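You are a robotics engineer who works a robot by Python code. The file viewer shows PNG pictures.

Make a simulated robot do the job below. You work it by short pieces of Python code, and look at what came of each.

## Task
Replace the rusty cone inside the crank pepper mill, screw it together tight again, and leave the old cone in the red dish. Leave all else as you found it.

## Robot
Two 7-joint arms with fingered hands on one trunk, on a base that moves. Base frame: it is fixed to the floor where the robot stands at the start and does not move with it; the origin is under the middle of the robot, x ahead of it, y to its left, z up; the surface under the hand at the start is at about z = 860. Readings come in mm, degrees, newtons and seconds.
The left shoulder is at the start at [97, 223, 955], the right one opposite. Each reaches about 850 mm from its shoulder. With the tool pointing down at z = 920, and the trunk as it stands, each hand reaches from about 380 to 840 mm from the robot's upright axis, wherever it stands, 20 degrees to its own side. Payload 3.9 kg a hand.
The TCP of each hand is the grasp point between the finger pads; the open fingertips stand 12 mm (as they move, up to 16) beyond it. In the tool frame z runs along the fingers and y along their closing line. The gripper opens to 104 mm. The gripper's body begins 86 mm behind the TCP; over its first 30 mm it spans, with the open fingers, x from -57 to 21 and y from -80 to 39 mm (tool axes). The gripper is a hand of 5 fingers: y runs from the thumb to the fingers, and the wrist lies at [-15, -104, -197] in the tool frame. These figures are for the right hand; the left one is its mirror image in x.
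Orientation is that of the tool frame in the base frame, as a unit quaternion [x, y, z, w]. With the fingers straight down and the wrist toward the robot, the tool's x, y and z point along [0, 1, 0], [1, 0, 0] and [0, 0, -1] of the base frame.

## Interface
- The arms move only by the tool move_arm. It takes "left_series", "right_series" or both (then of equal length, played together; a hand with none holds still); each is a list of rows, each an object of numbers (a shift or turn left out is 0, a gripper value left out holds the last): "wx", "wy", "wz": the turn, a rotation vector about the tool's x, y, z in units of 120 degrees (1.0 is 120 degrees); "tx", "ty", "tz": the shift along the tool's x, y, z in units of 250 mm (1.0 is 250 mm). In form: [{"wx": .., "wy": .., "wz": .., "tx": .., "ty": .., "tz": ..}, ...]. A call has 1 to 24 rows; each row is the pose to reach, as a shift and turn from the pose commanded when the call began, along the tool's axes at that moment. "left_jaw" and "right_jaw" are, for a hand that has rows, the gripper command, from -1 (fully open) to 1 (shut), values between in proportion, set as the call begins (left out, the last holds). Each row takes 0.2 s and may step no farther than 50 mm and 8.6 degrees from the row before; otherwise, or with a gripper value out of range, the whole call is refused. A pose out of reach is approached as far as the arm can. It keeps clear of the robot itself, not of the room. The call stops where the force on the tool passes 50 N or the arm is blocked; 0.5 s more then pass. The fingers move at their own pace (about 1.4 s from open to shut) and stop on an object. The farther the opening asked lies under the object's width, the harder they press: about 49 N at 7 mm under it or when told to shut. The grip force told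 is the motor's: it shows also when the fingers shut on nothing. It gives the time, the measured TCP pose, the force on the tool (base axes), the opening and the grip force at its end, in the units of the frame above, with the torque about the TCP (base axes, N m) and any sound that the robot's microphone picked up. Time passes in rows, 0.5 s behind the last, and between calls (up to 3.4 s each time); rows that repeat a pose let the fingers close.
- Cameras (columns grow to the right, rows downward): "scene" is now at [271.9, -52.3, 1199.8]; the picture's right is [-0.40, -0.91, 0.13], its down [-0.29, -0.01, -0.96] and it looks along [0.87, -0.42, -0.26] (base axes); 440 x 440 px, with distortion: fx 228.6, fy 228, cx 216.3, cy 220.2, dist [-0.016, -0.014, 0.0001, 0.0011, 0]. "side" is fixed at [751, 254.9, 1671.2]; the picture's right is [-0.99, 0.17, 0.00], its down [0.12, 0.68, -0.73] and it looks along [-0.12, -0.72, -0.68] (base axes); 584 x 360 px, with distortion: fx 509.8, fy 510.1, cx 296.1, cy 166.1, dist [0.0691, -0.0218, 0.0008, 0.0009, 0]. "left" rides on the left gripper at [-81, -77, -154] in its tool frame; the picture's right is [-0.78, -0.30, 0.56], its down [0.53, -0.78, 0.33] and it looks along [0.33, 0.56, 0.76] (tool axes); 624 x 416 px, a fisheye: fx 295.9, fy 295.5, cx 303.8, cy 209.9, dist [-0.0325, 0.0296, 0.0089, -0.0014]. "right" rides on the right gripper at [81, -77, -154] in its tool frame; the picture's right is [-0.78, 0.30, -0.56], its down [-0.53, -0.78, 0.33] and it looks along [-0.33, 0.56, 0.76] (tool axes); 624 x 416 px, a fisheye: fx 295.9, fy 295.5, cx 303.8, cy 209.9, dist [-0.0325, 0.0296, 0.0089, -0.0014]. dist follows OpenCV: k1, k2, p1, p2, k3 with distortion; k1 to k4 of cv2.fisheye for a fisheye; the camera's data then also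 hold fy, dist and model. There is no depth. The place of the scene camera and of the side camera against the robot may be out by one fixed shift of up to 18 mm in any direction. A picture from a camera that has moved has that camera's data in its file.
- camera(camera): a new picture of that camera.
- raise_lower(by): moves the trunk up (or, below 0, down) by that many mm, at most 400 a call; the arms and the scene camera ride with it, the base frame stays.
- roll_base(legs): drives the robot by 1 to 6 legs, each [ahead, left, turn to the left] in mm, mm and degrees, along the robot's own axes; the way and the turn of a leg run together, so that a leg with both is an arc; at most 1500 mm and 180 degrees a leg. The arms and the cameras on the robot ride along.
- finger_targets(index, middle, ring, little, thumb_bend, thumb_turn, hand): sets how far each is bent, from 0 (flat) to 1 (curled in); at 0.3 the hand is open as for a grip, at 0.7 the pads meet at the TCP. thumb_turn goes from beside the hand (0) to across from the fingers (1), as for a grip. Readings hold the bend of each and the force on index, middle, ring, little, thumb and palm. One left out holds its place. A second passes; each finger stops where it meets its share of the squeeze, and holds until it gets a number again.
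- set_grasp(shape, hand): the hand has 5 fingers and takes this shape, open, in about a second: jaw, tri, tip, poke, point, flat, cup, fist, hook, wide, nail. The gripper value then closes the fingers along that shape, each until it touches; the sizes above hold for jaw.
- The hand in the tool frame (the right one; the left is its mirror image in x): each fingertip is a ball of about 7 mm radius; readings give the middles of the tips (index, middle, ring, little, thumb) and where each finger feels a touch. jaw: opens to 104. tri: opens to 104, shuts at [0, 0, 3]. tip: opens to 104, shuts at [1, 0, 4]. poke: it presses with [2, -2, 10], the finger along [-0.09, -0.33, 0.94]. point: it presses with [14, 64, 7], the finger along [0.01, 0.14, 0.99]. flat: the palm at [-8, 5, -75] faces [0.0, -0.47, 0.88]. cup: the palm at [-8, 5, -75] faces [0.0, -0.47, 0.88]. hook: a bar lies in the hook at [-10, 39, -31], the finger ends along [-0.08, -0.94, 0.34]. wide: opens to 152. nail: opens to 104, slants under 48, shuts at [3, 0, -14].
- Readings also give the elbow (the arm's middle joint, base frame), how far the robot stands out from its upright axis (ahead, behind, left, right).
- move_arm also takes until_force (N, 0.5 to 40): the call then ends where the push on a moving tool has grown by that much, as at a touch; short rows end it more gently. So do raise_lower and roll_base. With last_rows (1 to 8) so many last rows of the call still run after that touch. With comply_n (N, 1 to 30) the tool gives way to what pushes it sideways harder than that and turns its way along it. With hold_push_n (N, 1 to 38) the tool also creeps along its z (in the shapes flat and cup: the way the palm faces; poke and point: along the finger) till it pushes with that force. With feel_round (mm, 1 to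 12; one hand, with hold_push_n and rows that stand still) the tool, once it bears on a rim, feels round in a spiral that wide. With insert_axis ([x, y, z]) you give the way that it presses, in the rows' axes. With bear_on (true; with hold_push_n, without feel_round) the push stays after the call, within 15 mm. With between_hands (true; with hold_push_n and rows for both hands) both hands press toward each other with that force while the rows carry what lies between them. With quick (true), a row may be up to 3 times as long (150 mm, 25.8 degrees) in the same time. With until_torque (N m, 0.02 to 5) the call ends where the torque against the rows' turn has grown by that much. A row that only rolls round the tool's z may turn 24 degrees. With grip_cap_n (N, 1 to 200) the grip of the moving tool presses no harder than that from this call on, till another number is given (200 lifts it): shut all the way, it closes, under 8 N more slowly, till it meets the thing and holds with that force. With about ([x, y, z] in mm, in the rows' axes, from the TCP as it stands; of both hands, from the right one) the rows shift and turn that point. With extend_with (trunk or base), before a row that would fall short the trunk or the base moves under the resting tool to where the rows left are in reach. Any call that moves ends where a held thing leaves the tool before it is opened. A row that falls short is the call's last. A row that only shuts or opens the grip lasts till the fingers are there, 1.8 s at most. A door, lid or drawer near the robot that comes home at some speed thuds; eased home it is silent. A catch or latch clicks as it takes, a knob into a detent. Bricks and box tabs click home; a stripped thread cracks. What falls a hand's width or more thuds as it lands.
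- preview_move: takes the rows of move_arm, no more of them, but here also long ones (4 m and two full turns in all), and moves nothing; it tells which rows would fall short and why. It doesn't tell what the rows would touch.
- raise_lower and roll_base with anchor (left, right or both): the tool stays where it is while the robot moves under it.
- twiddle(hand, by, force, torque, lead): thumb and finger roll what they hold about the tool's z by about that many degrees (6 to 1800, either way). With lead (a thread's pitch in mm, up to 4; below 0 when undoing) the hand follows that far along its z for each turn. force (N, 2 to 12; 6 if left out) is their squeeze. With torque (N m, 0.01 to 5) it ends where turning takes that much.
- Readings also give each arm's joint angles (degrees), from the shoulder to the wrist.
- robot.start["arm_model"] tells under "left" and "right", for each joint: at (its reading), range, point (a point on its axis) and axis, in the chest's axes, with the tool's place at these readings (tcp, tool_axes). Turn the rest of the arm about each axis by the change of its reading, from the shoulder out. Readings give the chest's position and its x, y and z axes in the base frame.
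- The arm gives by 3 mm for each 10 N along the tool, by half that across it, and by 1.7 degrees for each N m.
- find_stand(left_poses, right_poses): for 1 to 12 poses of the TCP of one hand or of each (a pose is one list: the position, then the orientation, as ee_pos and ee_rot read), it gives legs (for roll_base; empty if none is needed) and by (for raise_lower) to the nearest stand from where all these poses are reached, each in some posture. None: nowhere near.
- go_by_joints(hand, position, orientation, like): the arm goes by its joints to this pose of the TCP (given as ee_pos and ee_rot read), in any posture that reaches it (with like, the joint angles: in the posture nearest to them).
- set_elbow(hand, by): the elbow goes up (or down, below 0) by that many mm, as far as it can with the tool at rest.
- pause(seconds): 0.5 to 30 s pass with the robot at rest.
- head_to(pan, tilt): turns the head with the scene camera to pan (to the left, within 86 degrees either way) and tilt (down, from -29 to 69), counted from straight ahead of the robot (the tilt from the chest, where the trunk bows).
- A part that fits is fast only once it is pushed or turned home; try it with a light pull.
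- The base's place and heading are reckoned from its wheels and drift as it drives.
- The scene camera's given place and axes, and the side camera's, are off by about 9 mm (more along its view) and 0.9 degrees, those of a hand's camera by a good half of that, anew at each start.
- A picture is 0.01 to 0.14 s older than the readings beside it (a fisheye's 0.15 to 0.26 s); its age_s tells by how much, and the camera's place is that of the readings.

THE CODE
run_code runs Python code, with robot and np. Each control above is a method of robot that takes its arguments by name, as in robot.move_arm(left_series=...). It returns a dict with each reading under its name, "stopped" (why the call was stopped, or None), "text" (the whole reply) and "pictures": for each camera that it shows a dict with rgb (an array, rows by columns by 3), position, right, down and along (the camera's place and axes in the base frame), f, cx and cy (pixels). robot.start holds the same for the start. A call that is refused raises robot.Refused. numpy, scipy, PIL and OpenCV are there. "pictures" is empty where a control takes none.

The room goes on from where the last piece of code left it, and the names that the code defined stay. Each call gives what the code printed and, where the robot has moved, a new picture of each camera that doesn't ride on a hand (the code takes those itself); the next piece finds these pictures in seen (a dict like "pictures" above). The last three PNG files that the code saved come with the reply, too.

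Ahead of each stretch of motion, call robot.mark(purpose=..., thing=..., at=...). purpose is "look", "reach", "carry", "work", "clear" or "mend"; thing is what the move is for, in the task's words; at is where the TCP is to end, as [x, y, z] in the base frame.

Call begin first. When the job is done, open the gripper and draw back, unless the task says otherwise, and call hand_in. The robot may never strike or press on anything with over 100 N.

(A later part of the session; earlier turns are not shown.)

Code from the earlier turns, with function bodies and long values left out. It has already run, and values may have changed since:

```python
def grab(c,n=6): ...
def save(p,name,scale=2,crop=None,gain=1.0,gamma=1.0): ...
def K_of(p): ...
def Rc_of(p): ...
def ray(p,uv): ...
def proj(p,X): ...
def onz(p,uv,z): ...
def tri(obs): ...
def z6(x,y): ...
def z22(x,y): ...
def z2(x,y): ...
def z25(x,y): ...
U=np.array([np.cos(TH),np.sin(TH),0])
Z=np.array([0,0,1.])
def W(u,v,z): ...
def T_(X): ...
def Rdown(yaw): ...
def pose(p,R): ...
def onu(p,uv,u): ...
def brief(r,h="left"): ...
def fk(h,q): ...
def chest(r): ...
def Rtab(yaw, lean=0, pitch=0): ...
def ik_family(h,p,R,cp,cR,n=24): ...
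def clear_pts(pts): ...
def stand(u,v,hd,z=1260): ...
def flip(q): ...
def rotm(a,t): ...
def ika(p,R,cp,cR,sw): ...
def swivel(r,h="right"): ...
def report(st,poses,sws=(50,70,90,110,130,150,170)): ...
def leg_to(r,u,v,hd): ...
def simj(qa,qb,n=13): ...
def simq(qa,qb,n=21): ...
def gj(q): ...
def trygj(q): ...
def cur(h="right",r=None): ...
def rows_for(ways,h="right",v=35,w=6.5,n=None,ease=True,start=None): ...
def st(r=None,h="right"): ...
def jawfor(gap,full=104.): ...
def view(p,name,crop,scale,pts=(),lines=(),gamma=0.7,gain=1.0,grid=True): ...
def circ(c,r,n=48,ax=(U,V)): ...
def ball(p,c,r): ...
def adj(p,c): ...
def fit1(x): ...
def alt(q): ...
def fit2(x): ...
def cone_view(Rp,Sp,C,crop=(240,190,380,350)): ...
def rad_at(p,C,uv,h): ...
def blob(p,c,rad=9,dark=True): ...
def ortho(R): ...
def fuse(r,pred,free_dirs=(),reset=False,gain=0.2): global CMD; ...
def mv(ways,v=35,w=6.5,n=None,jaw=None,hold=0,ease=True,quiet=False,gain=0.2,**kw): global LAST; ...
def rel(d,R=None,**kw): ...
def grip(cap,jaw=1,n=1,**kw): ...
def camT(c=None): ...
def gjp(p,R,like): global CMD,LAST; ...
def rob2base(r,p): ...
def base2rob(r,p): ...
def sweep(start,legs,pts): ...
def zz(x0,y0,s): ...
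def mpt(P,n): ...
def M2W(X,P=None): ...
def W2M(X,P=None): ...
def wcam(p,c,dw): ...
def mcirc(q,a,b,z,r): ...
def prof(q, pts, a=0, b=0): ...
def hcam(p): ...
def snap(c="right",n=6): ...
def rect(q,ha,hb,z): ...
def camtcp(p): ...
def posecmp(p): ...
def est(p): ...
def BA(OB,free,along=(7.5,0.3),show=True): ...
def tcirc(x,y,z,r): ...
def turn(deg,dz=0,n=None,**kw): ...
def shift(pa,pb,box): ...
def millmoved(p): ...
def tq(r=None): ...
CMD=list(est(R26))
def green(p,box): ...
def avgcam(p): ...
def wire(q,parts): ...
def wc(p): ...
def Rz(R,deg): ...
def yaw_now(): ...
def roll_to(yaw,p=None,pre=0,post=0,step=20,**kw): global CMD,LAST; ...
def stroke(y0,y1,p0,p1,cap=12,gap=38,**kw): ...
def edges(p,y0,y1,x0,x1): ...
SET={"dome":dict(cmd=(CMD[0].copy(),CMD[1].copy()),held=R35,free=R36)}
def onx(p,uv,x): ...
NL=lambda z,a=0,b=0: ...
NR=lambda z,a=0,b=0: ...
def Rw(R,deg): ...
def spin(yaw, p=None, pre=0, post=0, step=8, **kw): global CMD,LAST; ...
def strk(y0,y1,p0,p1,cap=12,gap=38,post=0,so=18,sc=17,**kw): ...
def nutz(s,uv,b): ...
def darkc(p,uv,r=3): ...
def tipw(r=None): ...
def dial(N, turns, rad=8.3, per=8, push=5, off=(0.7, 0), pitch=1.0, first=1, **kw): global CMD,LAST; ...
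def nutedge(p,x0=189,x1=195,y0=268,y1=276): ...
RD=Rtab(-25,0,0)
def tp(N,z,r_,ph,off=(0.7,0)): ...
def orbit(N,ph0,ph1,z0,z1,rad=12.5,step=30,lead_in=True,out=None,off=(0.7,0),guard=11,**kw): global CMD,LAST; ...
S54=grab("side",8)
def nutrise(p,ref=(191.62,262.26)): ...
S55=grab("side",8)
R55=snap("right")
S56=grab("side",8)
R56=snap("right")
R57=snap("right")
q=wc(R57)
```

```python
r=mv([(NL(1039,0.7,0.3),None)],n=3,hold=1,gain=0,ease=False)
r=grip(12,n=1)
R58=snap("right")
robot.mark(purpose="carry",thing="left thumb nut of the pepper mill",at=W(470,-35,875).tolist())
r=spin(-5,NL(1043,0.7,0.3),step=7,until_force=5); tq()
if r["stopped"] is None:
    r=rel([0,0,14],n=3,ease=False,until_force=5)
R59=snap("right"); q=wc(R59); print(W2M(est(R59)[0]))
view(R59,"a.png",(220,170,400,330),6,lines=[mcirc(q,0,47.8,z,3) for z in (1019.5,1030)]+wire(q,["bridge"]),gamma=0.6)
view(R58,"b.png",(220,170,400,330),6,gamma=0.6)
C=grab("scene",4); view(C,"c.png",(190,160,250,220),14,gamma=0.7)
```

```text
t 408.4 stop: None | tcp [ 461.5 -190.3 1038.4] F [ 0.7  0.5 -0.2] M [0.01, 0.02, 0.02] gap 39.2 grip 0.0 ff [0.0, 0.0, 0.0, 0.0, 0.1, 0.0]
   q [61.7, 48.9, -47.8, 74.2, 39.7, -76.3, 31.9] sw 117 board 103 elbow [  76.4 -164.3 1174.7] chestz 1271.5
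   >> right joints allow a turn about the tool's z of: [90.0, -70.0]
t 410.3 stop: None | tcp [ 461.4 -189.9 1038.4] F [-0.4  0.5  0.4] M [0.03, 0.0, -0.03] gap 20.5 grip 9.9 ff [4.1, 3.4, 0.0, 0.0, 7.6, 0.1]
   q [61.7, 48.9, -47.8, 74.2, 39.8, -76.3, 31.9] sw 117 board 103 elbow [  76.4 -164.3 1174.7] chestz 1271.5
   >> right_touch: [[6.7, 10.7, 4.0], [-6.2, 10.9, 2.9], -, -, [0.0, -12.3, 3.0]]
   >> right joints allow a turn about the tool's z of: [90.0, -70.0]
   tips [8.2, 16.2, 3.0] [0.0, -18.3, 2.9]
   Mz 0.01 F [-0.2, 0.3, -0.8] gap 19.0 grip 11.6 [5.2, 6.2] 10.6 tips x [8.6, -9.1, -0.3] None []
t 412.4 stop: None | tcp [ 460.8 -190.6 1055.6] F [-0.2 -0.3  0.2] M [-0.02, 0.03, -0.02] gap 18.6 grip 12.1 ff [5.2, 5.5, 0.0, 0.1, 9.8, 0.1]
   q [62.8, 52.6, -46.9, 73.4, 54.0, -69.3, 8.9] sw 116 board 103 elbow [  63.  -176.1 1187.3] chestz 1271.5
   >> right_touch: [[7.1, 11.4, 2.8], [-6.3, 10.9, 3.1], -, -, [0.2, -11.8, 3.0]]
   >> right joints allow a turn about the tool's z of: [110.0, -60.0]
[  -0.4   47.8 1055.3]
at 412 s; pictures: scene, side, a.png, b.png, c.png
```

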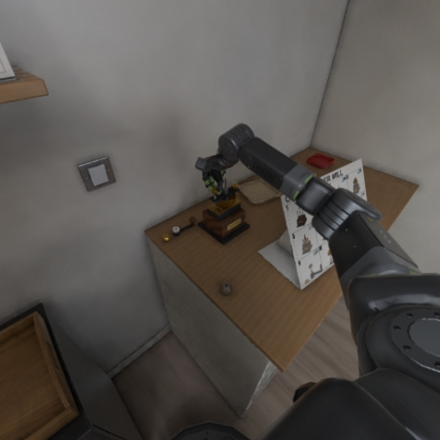

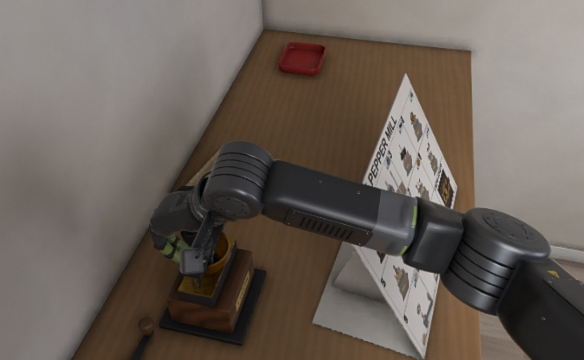

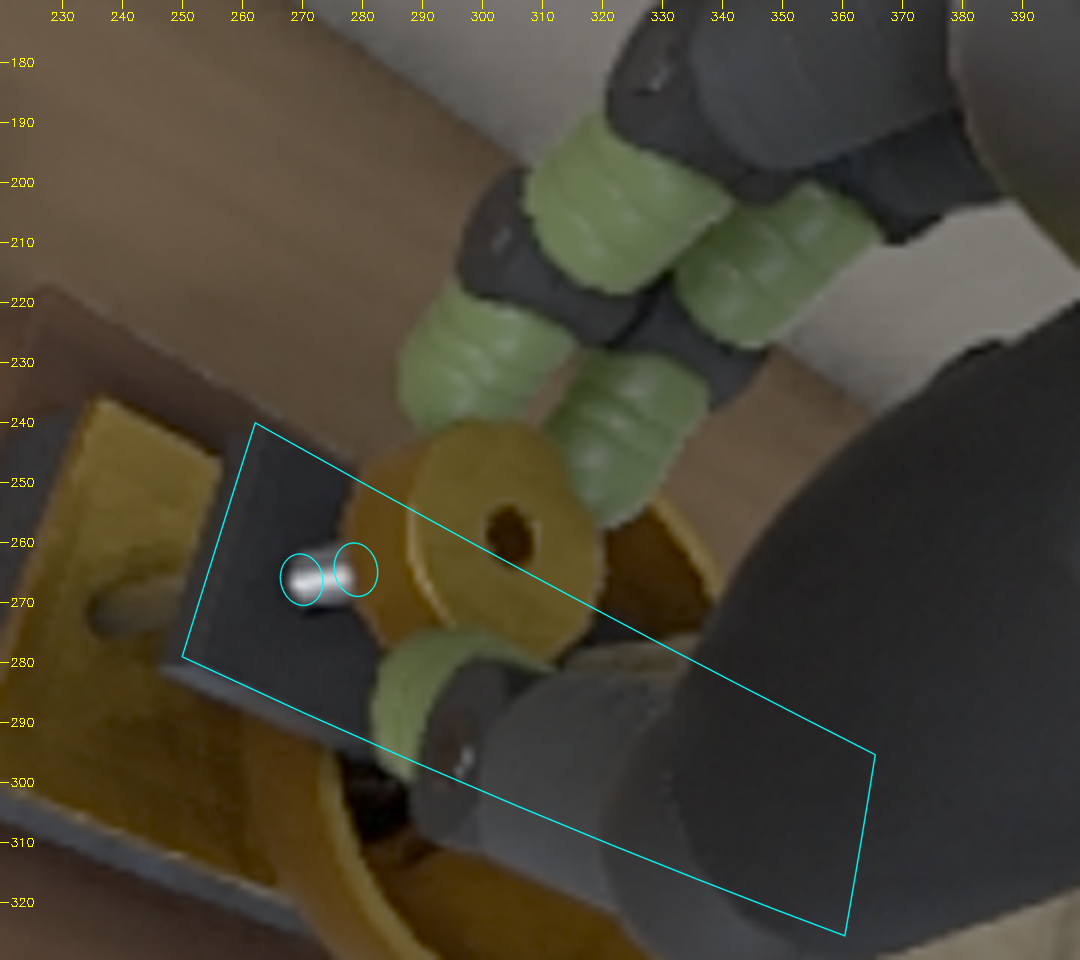

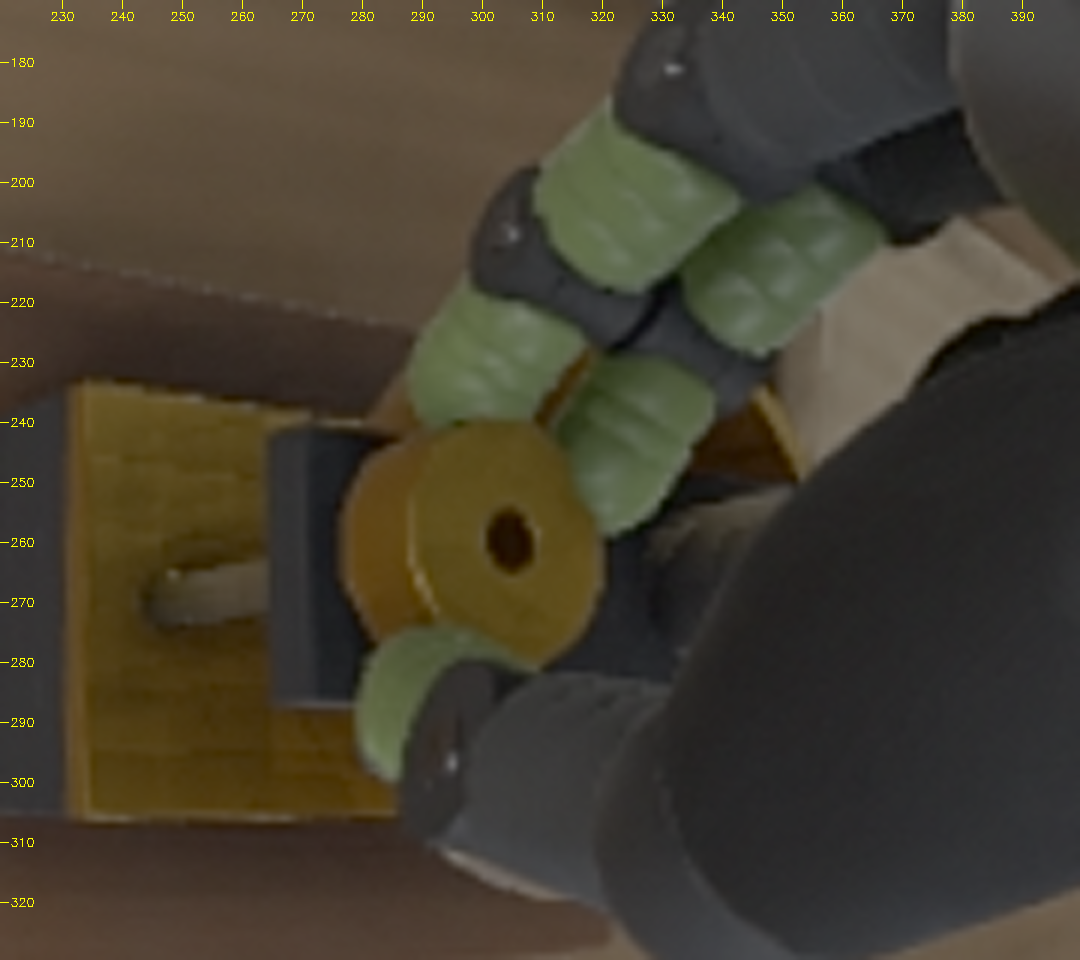

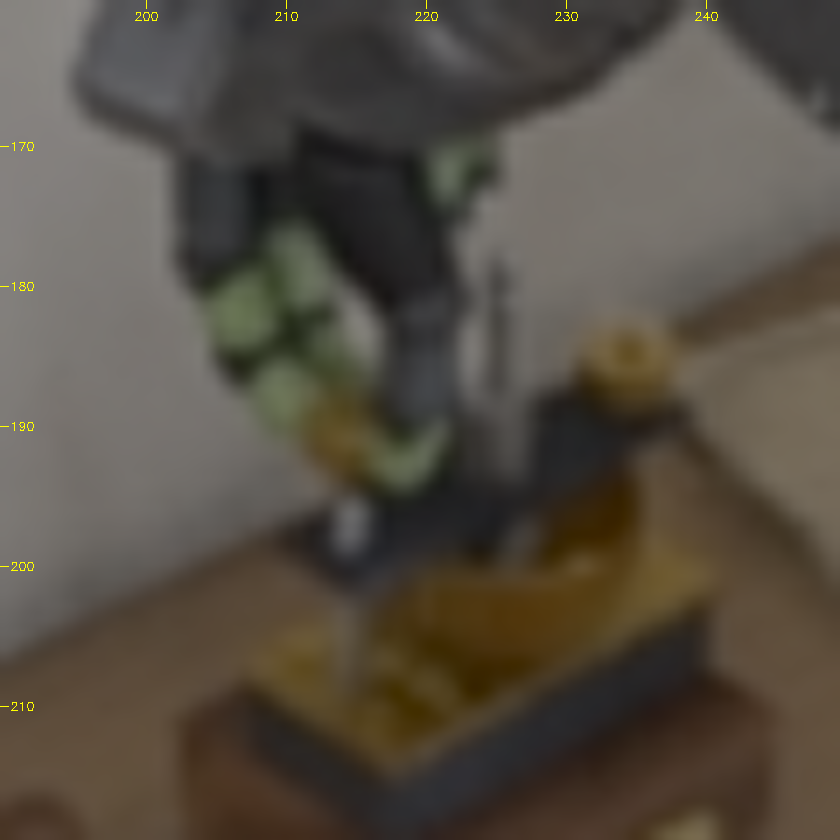

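```python
def setdown(name,drop=14,gap=38,f=2,thing=None,n=4):
    r=rel([0,0,-drop],n=n,ease=False,until_force=f); z=T_(CMD[0])[2]
    h=snap("right")
    if not r["stopped"]: print("NO TOUCH"); return h,None
    robot.mark(purpose="clear",thing=thing or name,at=(CMD[0]+Z*50).tolist())
    grip(None,jaw=jawfor(gap),n=1); fr=snap("right")
    SET[name]=dict(cmd=(CMD[0].copy(),CMD[1].copy()),held=h,free=fr); return h,fr
r=mv([(W(463,-150,1055),None),(W(469,-55,975),Rtab(-2,-8)),(W(470,-35,915),Rtab(0,-8)),(W(470,-35,884),None)],v=38,gain=0)
h,fr=setdown("nutL",thing="left thumb nut of the pepper mill")
view(fr or h,"a.png",(200,120,420,340),5,gamma=0.6)
S60=grab("side",8); print(millmoved(S60)); save(S60,"s.png",scale=2,gamma=0.8)
```

```text
t 414.7 stop: None | tcp [468.6 -34.2 883.3] F [ 0.  -0.3 -0.4] M [0.01, 0.0, -0.02] gap 19.4 grip 11.9 ff [6.1, 5.6, 0.0, 0.0, 10.4, 0.1]
   q [47.8, 39.4, -55.2, 77.8, 34.5, -57.4, 27.9] sw 114 board 136 elbow [  78.3 -120.4 1102.3] chestz 1270.6
   >> right_touch: [[7.4, 12.4, 4.0], [-6.3, 10.9, 2.8], -, -, [1.2, -11.7, 4.2]]
   >> right joints allow a turn about the tool's z of: [110.0, -80.0]
t 416.0 stop: stopped in row 4 (right hand): the force on the tool changed by as much as was asked; the commanded pose now lies on the row's line, as far along as the tool got | tcp [469.8 -35.9 875.2] F [ 0.1 -0.7  0. ] M [0.0, -0.02, -0.02] gap 19.8 grip 12.2 ff [5.8, 5.6, 0.1, 0.0, 10.0, 0.1]
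   q [47.3, 38.8, -55.2, 76.8, 34.1, -56.4, 27.7] sw 114 board 137 elbow [  80.  -118.9 1099.8] chestz 1270.6
   >> right_touch: [[6.9, 10.5, 3.5], [-6.9, 10.2, 2.9], -, -, [1.2, -13.6, 2.8]]
   >> right joints allow a turn about the tool's z of: [110.0, -70.0]
   >> stopped in row 4 (right hand): the force on the tool changed by as much as was asked; the commanded pose now lies on the row's line, as far along as the tool got
t 417.5 stop: None | tcp [469.6 -36.  875.2] F [-0.2 -0.4  0.6] M [0.01, 0.03, 0.01] gap 37.5 grip 0.0 ff [0.1, 0.0, 0.0, 0.0, 0.0, 0.0]
   q [47.3, 38.9, -55.2, 76.8, 34.1, -56.4, 27.7] sw 114 board 136 elbow [  78.1 -120.  1097.8] chestz 1270.6
   >> right joints allow a turn about the tool's z of: [110.0, -70.0]
   tips [9.8, 25.8, 4.2] [-0.2, -26.7, 2.9]
mill shift px ([0.7599999904632568, 0.27000001072883606], 0.915) ([-0.05999999865889549, -7.940000057220459], 0.812)
None
at 418 s; pictures: scene, side, a.png, s.png
```

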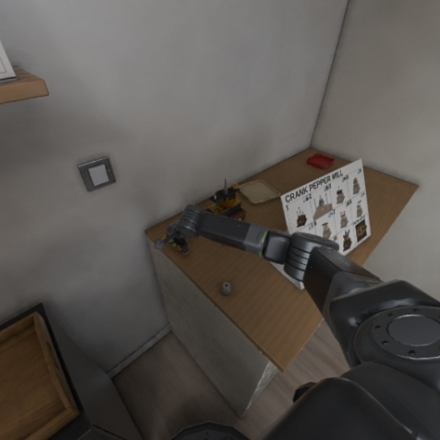

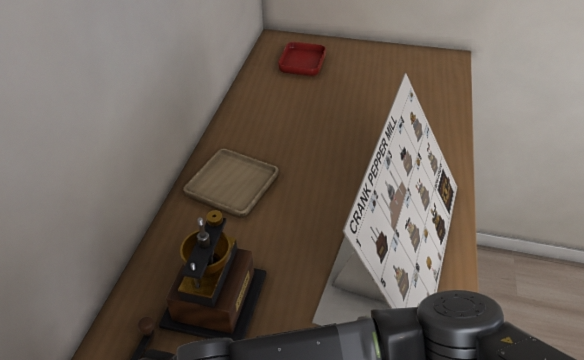

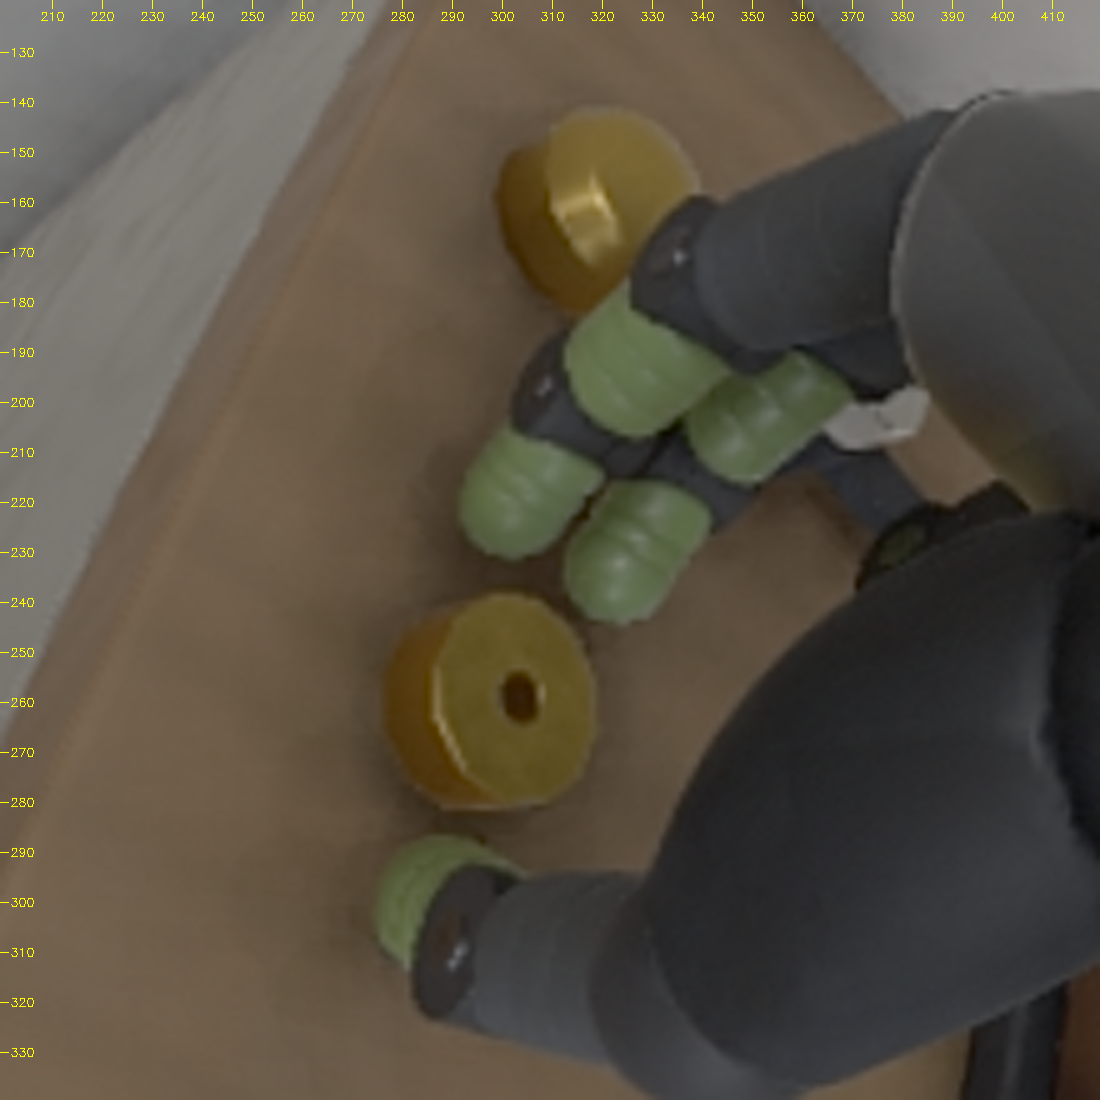

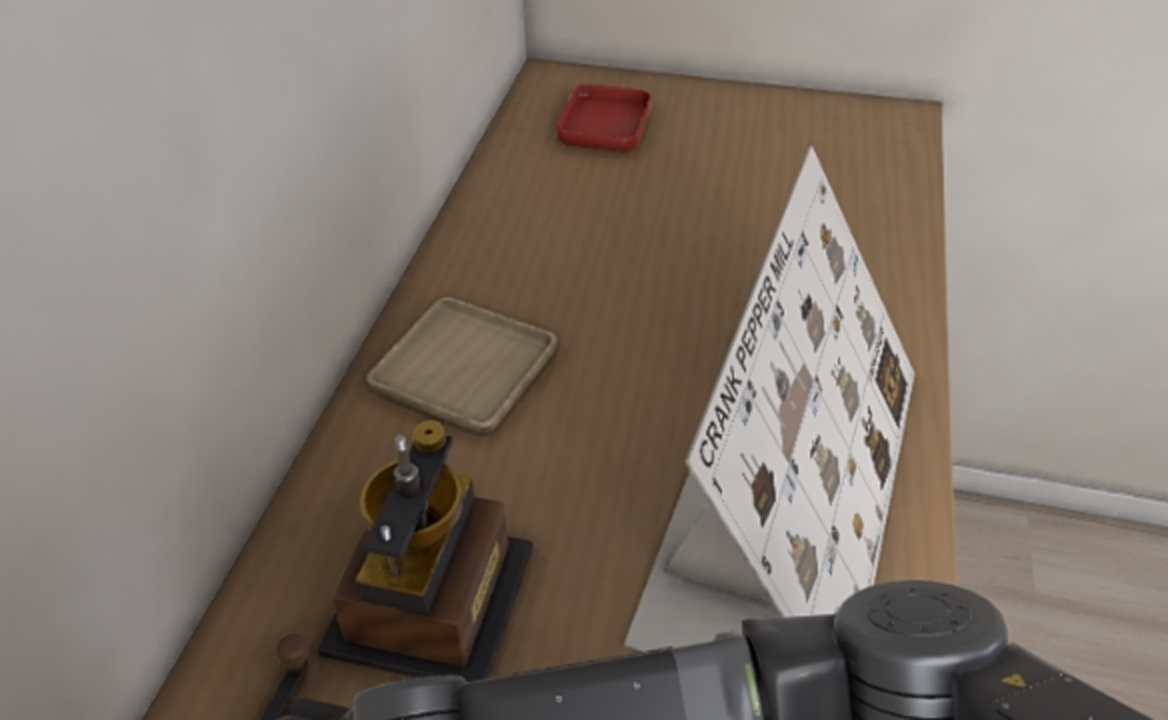

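```python
REFR=darkc(S60,(214.3,215.5),r=3); print(REFR)
robot.mark(purpose="reach",thing="right thumb nut of the pepper mill",at=NR(1034.5).tolist())
r=mv([(W(470,-36,915),None),(W(467,-95,1040),Rtab(-12,-5)),(W(464,-190,1100),Rtab(-25,-2)),(NR(1100,0,8),Rtab(-38)),(NR(1054),Rtab(-40))],v=42,w=7.5,gain=0,hold=1)
R61=snap("right"); q=wc(R61); print(W2M(est(R61)[0]))
view(R61,"a.png",(200,170,400,370),5,lines=[mcirc(q,0,-47.8,1034.8,r_) for r_ in (3,12.7)]+wire(q,["bridge"])+[mcirc(q,0,0,1041,9),mcirc(q,0,0,1072,4),mcirc(q,0,47.8,1030,3)],gamma=0.6)
```

```text
[213.8 215.5]
t 420.5 stop: None | tcp [ 463.6 -283.7 1054.6] F [ 0.5 -0.7  0.3] M [-0.01, 0.01, 0.03] gap 38.3 grip 0.0 ff [0.0, 0.0, 0.0, 0.0, 0.0, 0.0]
   q [65.9, 48.9, -43.0, 56.5, 41.5, -71.8, 32.3] sw 122 board 93 elbow [  80.9 -166.8 1192.7] chestz 1272.2
   >> right joints allow a turn about the tool's z of: [60.0, -50.0]
[   0.5  -45.7 1054.3]
at 421 s; pictures: scene, side, a.png
```

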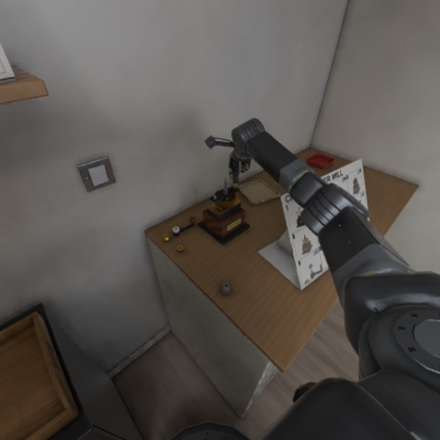

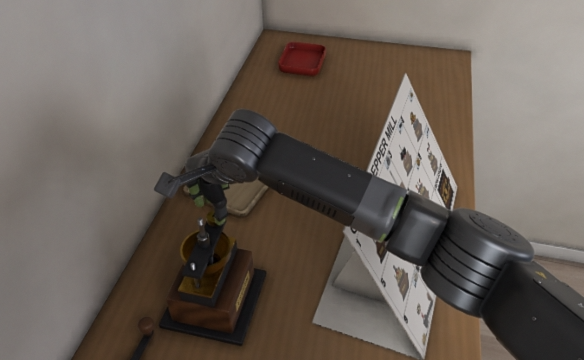

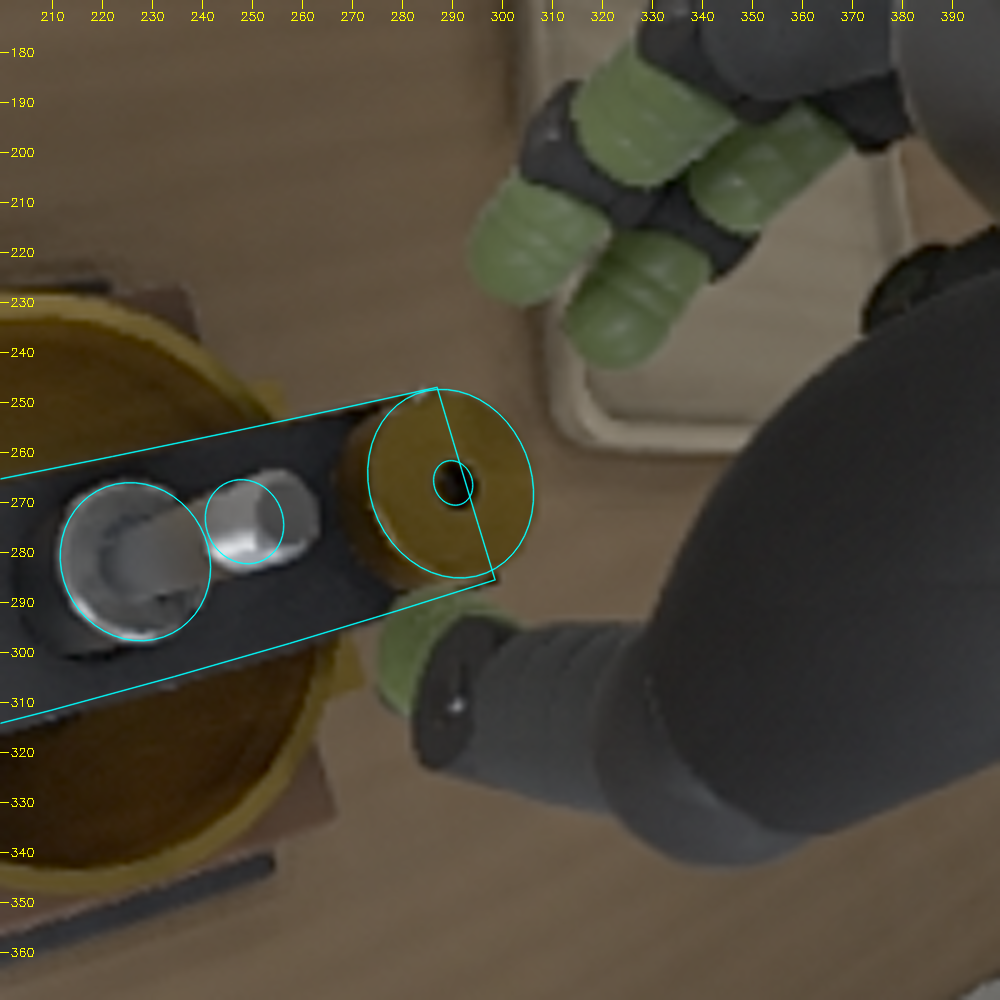

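```python
r=mv([(NR(1034.5,-0.3,-1.2),None)],n=3,hold=1,gain=0,ease=False); print(W2M(cur()[0]))
assert r["stopped"] is None and np.linalg.norm(r["right_ft_force"])<2.5
r=grip(22,n=1)
robot.mark(purpose="work",thing="right thumb nut of the pepper mill",at=NR(1034.5).tolist())
for y in (-37,-34,-31):
    r=spin(y,step=1.5); print(y,W2M(cur()[0]),end=""); tq()
    if r["stopped"] or abs(r["right_wrist_torque"][2])>0.5 or np.linalg.norm(r["right_ft_force"])>9: break
R62=snap("right"); q=wc(R62)
view(R62,"a.png",(240,170,400,330),6,lines=[mcirc(q,0,-47.8,1034.8,r_) for r_ in (3,12.7)],gamma=0.6)
```

```text
t 421.5 stop: None | tcp [ 460.7 -287.5 1035. ] F [ 0.3 -0.3  0. ] M [0.01, -0.04, 0.02] gap 38.3 grip 0.1 ff [0.0, 0.0, 0.0, 0.0, 0.0, 0.0]
   q [63.7, 49.0, -42.8, 56.1, 41.5, -69.5, 32.6] sw 121 board 80 elbow [  78.  -166.7 1186.2] chestz 1272.2
   >> right joints allow a turn about the tool's z of: [60.0, -50.0]
[  -1.6  -49.3 1035. ]
t 422.8 stop: None | tcp [ 460.3 -287.3 1035. ] F [-0.5  0.7  0.5] M [-0.02, -0.01, 0.0] gap 19.3 grip 21.8 ff [3.7, 5.1, 0.0, 0.1, 9.8, 0.0]
   q [63.7, 49.0, -42.8, 56.2, 41.5, -69.6, 32.6] sw 121 board 80 elbow [  78.  -166.7 1186.2] chestz 1272.2
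   >> right_touch: [[7.0, 11.9, 3.8], [-6.0, 11.2, 3.4], -, -, [-0.6, -12.2, 2.8]]
   >> right joints allow a turn about the tool's z of: [60.0, -50.0]
   tips [9.4, 16.9, 3.5] [0.7, -16.3, 2.0]
-37 [  -1.9  -49.4 1035. ]   Mz -0.06 F [-0.3, -0.5, 0.4] gap 17.6 grip 15.4 [6.3, 7.9] 14.4 tips x [8.5, -9.4, 0.8] None []
-34 [  -1.7  -49.6 1034.9]   Mz -0.04 F [-1.3, 1.3, 0.3] gap 17.6 grip 15.3 [6.4, 7.9] 14.7 tips x [9.1, -9.4, 0.8] None []
-31 [  -1.7  -49.7 1035.1]   Mz -0.03 F [-2.4, 1.0, -0.4] gap 17.8 grip 15.1 [6.3, 7.7] 14.7 tips x [9.1, -9.4, 0.8] None []
at 425 s; pictures: scene, side, a.png
```

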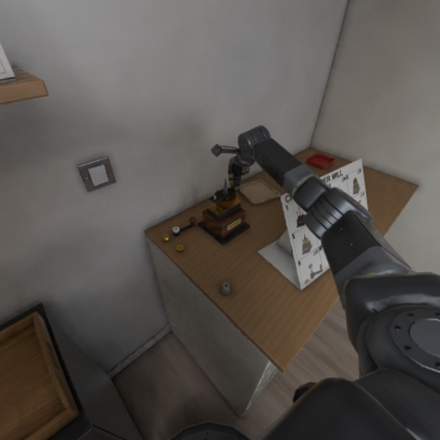

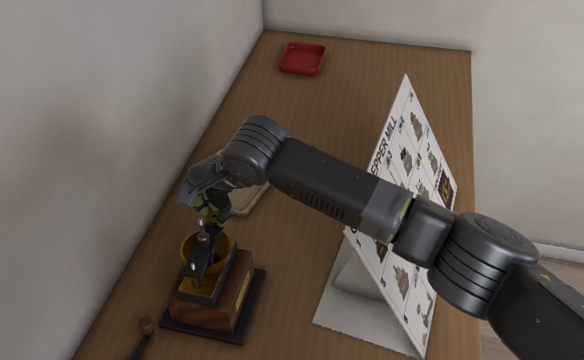

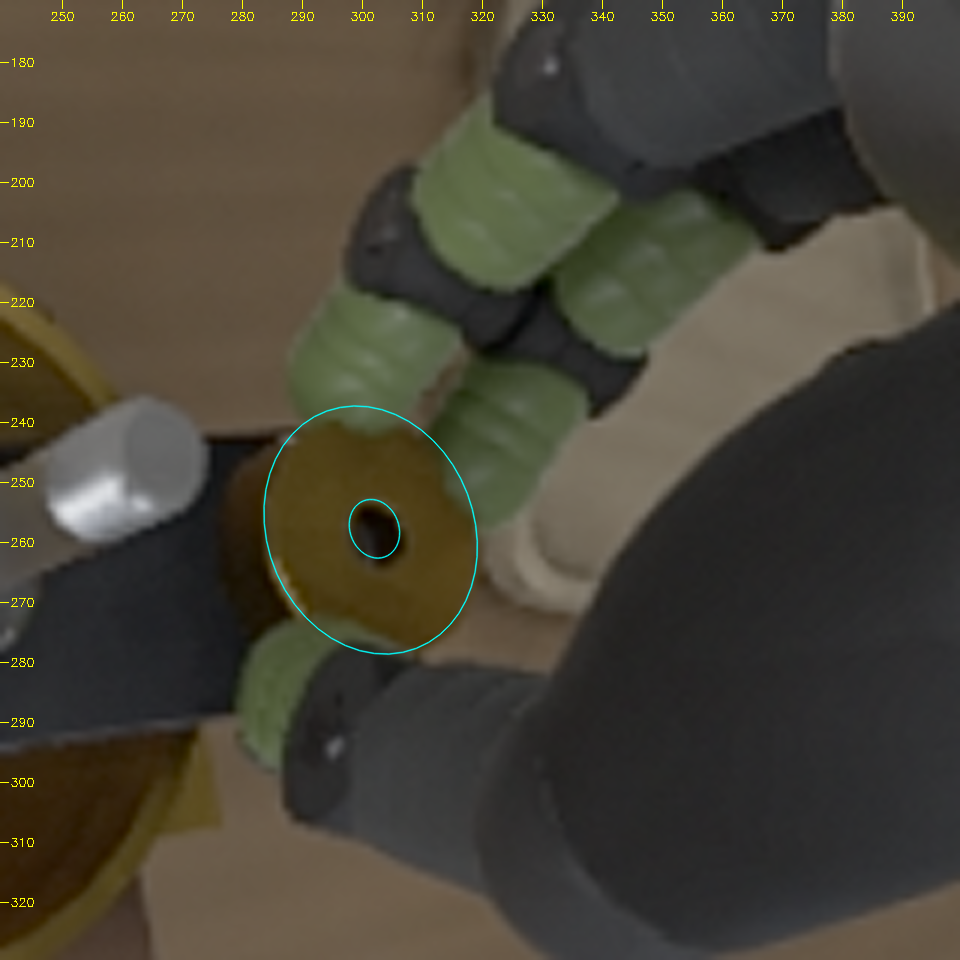

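```python
r=spin(-12,NR(1034.6,0,-0.5),step=6.5); tq()
r=grip(None,jaw=jawfor(38),n=1)
robot.mark(purpose="reach",thing="right thumb nut of the pepper mill",at=tp(NR,1031,24,180).tolist())
r=mv([(NR(1060,-3,-1),None),(tp(NR,1056,27,185),RD)],v=30,w=8,gain=0)
assert r["stopped"] is None
LAST=robot.set_grasp(shape="point",hand="right")
r=mv([(tp(NR,1031.5,25,180,(0,0)),None)],n=4,hold=1,gain=0); print(tipw(),LAST["right_fingertips"][0])
R63=snap("right"); q=wc(R63)
view(R63,"a.png",(220,100,420,280),6,lines=[mcirc(q,0,-47.8,1034.8,r_) for r_ in (3,12.7)]+wire(q,["bridge"]),gamma=0.6)
S=grab("side",4); save(S,"s.png",scale=3,crop=(100,80,500,360),gamma=0.8)
```

```text
Mz -0.03 F [0.6, -0.3, -0.4] gap 17.5 grip 15.0 [6.6, 8.8] 14.0 tips x [9.4, -9.4, 0.8] None []
t 427.8 stop: None | tcp [ 460.6 -287.6 1035.4] F [ 0.1  0.7 -0.3] M [0.03, -0.02, 0.02] gap 38.0 grip 0.1 ff [0.0, 0.0, 0.0, 0.1, 0.1, 0.0]
   q [64.0, 49.7, -38.4, 48.8, 60.4, -63.9, -6.5] sw 125 board 81 elbow [  75.3 -168.7 1188. ] chestz 1272.2
   >> right joints allow a turn about the tool's z of: [80.0, -20.0]
   tips [9.0, 25.9, 3.5] [-0.9, -26.3, 2.7]
t 429.4 stop: None | tcp [ 374.1 -274.3 1056.6] F [0.4 0.1 0.2] M [-0.04, 0.01, -0.05] gap 38.0 grip 0.1 ff [0.0, 0.0, 0.0, 0.0, 0.0, 0.1]
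   q [49.8, 68.2, -37.1, 81.7, 58.4, -68.3, 25.3] sw 110 board 102 elbow [ -26.6 -214.5 1197.6] chestz 1271.0
   >> right joints allow a turn about the tool's z of: [120.0, -80.0]
t 432.1 stop: None | tcp [ 374.9 -271.5 1033.3] F [ 0.2 -0.3 -0.2] M [0.0, 0.01, 0.02] gap 0.1 grip 0.0 ff [0.1, 0.1, 0.0, 0.0, 0.0, 0.0]
   q [47.0, 67.8, -37.6, 81.4, 57.6, -65.1, 26.2] sw 108 board 86 elbow [ -27.8 -213.6 1192. ] chestz 1271.0
   >> right joints allow a turn about the tool's z of: [120.0, -80.0]
[ -23.9  -47.7 1032.8] [13.5, 63.8, 0.4]
at 432 s; pictures: scene, side, a.png, s.png
```

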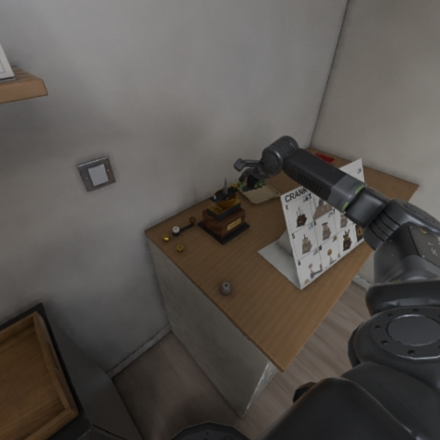

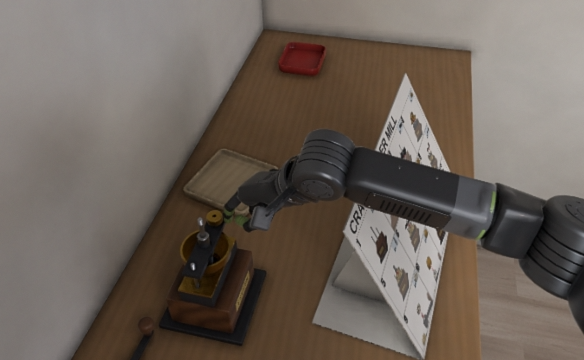

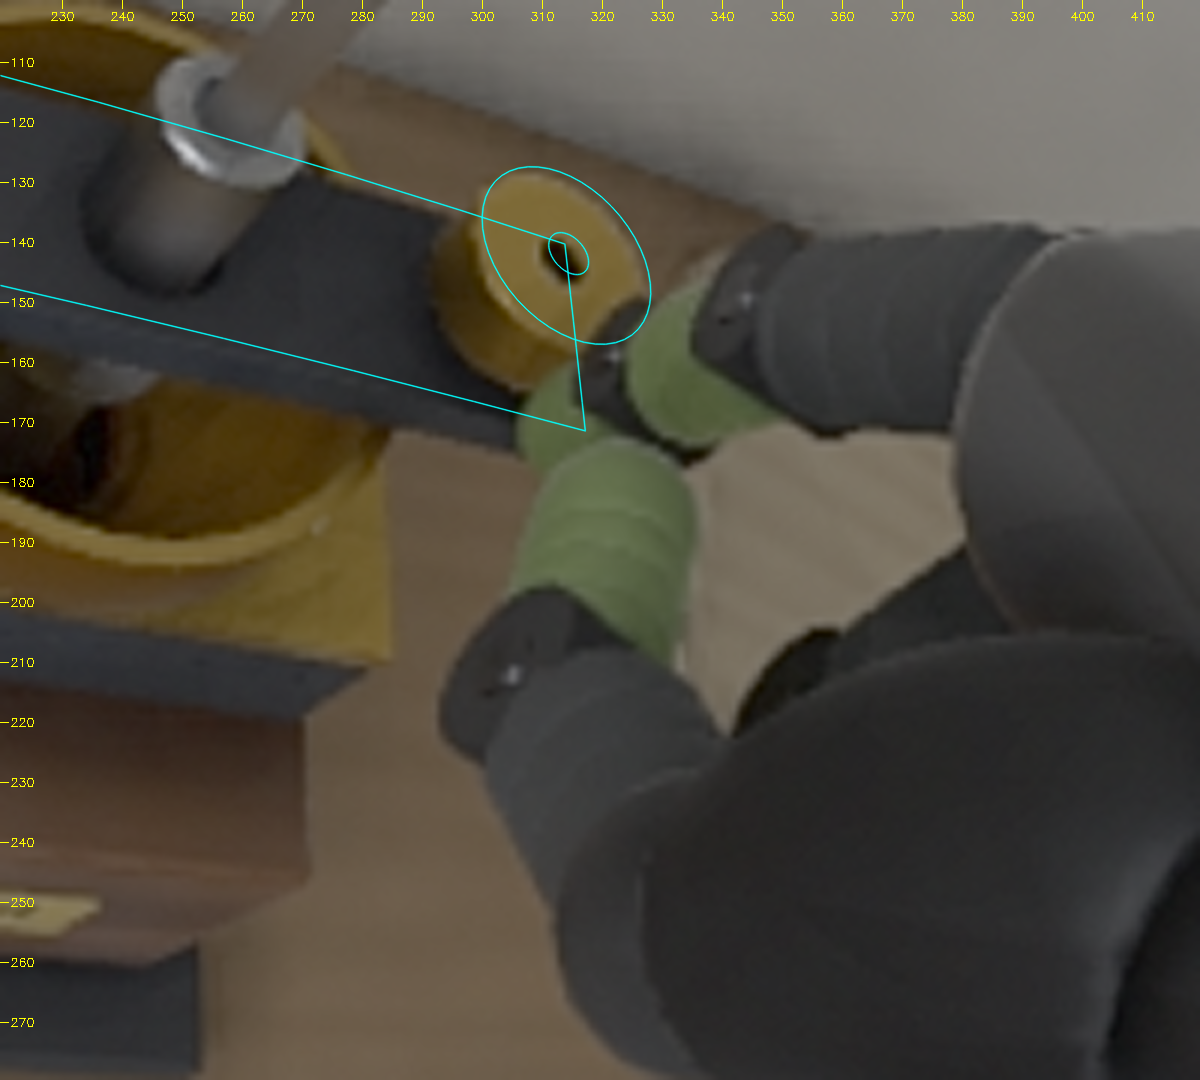

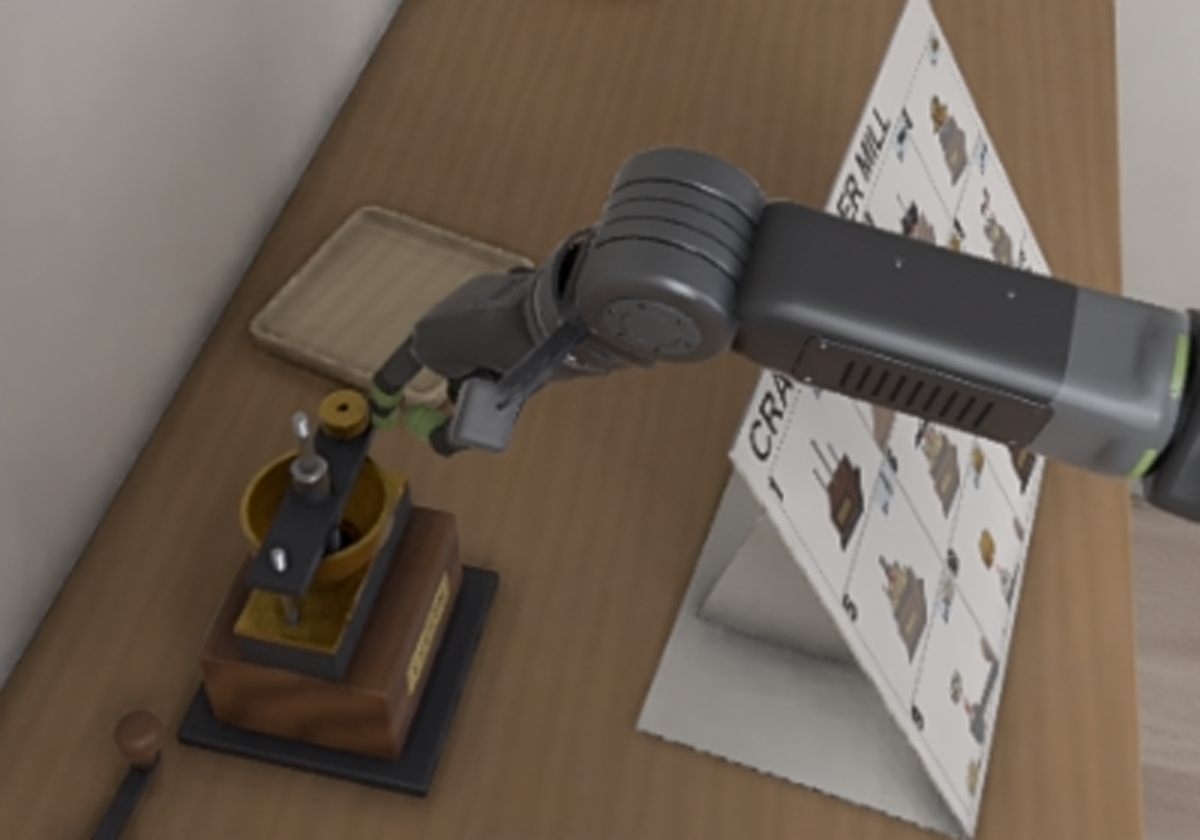

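```python
def rise(p,ref,g=1.0):
    c=darkc(p,(ref[0]-0.2,ref[1]-g),r=3); return np.round(c-ref,2).tolist(),round((ref[1]-c[1])/0.407,2)
robot.mark(purpose="work",thing="right thumb nut of the pepper mill",at=tp(NR,1033,10,180).tolist())
r=orbit(NR,180,900,1031.3,1033.5,rad=10.3,step=720/23,off=(0,0),guard=12)
S64=grab("side",8); view(S64,"s.png",(197,198,232,233),20,gamma=0.7); print(rise(S64,REFR)); millmoved(S64)
```

```text
t 436.6 stop: stopped in row 17 (right hand): the force on the tool changed by as much as was asked; the commanded pose now lies on the row's line, as far along as the tool got | tcp [ 400.4 -279.3 1040.7] F [-1.2 -0.1  1.4] M [-0.06, -0.07, 0.02] gap 95.8 grip 0.1 ff [2.0, 0.1, 0.0, 0.0, 0.0, 0.1]
   q [50.6, 63.4, -36.8, 75.2, 56.5, -64.7, 21.4] sw 113 board 90 elbow [  -3.9 -205.8 1183.3] chestz 1270.6
   >> right_touch: [[11.4, 59.8, 6.8], -, -, -, -]
   >> right joints allow a turn about the tool's z of: [110.0, -60.0]
   >> stopped in row 17 (right hand): the force on the tool changed by as much as was asked; the commanded pose now lies on the row's line, as far along as the tool got
   tip [  -5.1  -55.6 1041.4] [9.8, 57.9, 0.9]
([0.55, -0.46], np.float64(1.14))
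mill shift px ([0.5099999904632568, -0.15000000596046448], 0.949) ([-0.05999999865889549, -0.20999999344348907], 0.994)
at 437 s; pictures: scene, side, s.png
```

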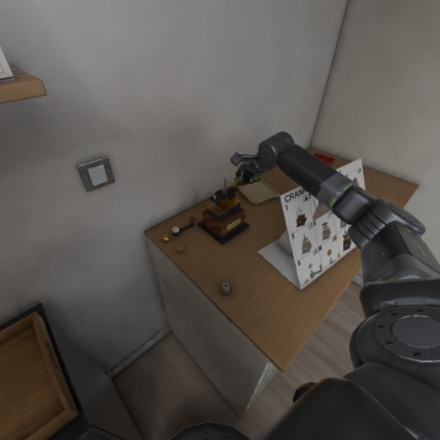

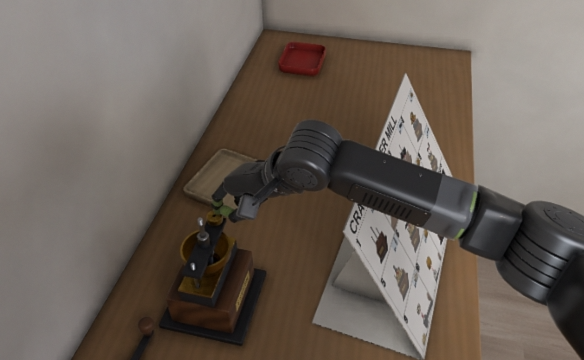

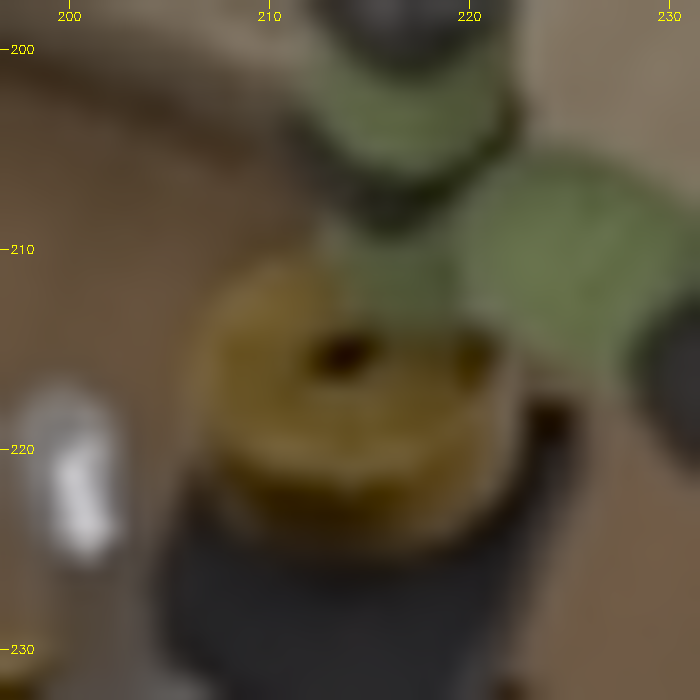

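```python
CMD[1]=RD
robot.mark(purpose="mend",thing="right thumb nut of the pepper mill",at=tp(NR,1030,24,250).tolist())
r=mv([(tp(NR,1044,17,245,(0,0)),RD),(tp(NR,1040,26,250,(0,0)),RD),(tp(NR,1029.7,25,255,(0,0)),RD)],n=5,hold=1,ease=False,gain=0); print(tipw(),LAST["right_fingertips"][0])
S64=grab("side",8); print(rise(S64,REFR,0.3))
robot.mark(purpose="work",thing="right thumb nut of the pepper mill",at=tp(NR,1032,11,180).tolist())
r=orbit(NR,255,540,1029.7,1030.7,rad=11,step=28.5,off=(0,0),guard=12)
S65=grab("side",8); view(S65,"s.png",(197,198,232,233),20,gamma=0.7); print(rise(S65,REFR)); millmoved(S65)
```

```text
t 438.3 stop: None | tcp [ 394.1 -294.6 1028.2] F [-0.3 -0.5  0.1] M [0.02, 0.0, 0.03] gap 0.0 grip 0.0 ff [0.0, 0.0, 0.1, 0.0, 0.1, 0.0]
   q [49.2, 63.9, -36.4, 72.5, 58.0, -62.6, 18.6] sw 112 board 82 elbow [  -8.  -204.4 1182.8] chestz 1271.6
   >> right joints allow a turn about the tool's z of: [100.0, -60.0]
[  -5.5  -68.9 1029.2] [14.2, 62.6, 0.5]
([-0.07, -0.22], np.float64(0.55))
t 441.5 stop: None | tcp [ 391.5 -262.4 1028.6] F [ 2.2  9.4 -0.2] M [-0.08, 0.04, 0.67] gap 0.0 grip 0.1 ff [9.8, 0.0, 0.0, 0.0, 0.0, 0.0]
   q [46.8, 65.0, -36.1, 79.2, 57.1, -63.6, 23.2] sw 111 board 84 elbow [ -17.8 -211.4 1181.6] chestz 1271.4
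   >> right_touch: [[16.6, 68.1, -2.0], -, -, -, -]
   >> right joints allow a turn about the tool's z of: [110.0, -70.0]
   tip [  -6.8  -29.5 1029.7] [19.7, 60.9, 0.6]
([1.48, -0.93], np.float64(2.28))
mill shift px ([0.49000000953674316, -0.12999999523162842], 0.949) ([-0.23999999463558197, -0.25], 0.988)
at 442 s; pictures: scene, side, s.png
```

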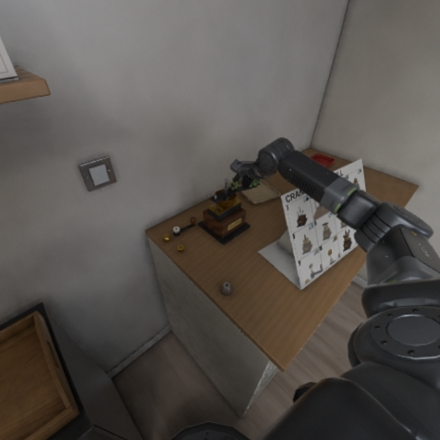

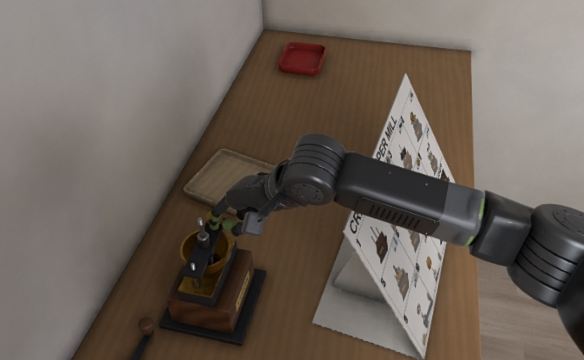

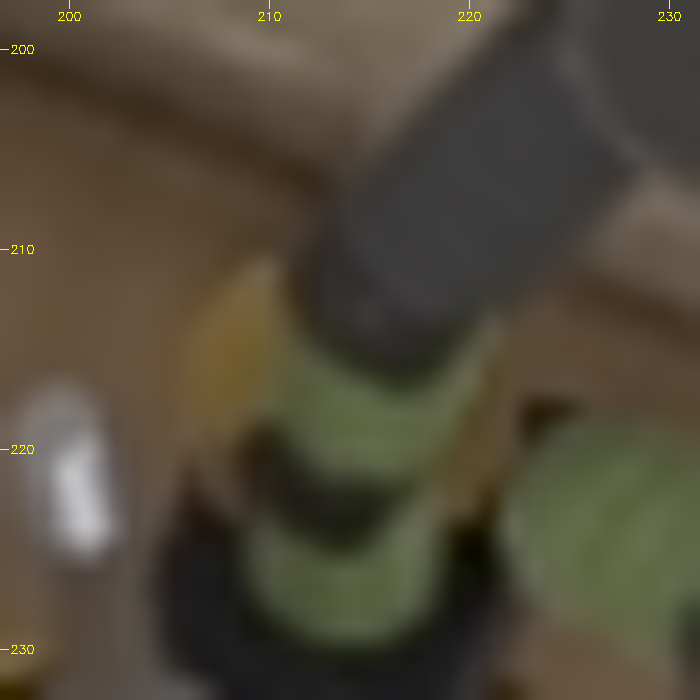

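```python
r=orbit(NR,180,600,1030.7,1031.7,rad=12,step=30,off=(0,0),guard=None,lead_in=False)
S66=grab("side",8); view(S66,"s.png",(197,198,232,233),20,gamma=0.7); print(rise(S66,REFR)); millmoved(S66)
```

```text
t 444.9 stop: None | tcp [ 391.9 -283.  1030.4] F [-4.9  0.2  0.3] M [0.03, 0.0, -0.04] gap 95.9 grip 0.0 ff [4.1, 0.1, 0.0, 0.1, 0.1, 0.0]
   q [48.0, 64.0, -35.3, 75.8, 56.7, -63.9, 21.1] sw 113 board 85 elbow [ -10.4 -208.1 1179.4] chestz 1271.3
   >> right_touch: [[13.0, 59.7, 0.5], -, -, -, -]
   >> right joints allow a turn about the tool's z of: [110.0, -60.0]
   tip [ -17.6  -58.3 1028.8] [9.0, 53.9, 2.9]
([-0.01, -0.41], np.float64(1.02))
mill shift px ([0.3799999952316284, -0.46000000834465027], 0.931) ([-0.3400000035762787, -0.3199999928474426], 0.98)
at 445 s; pictures: scene, side, s.png
```

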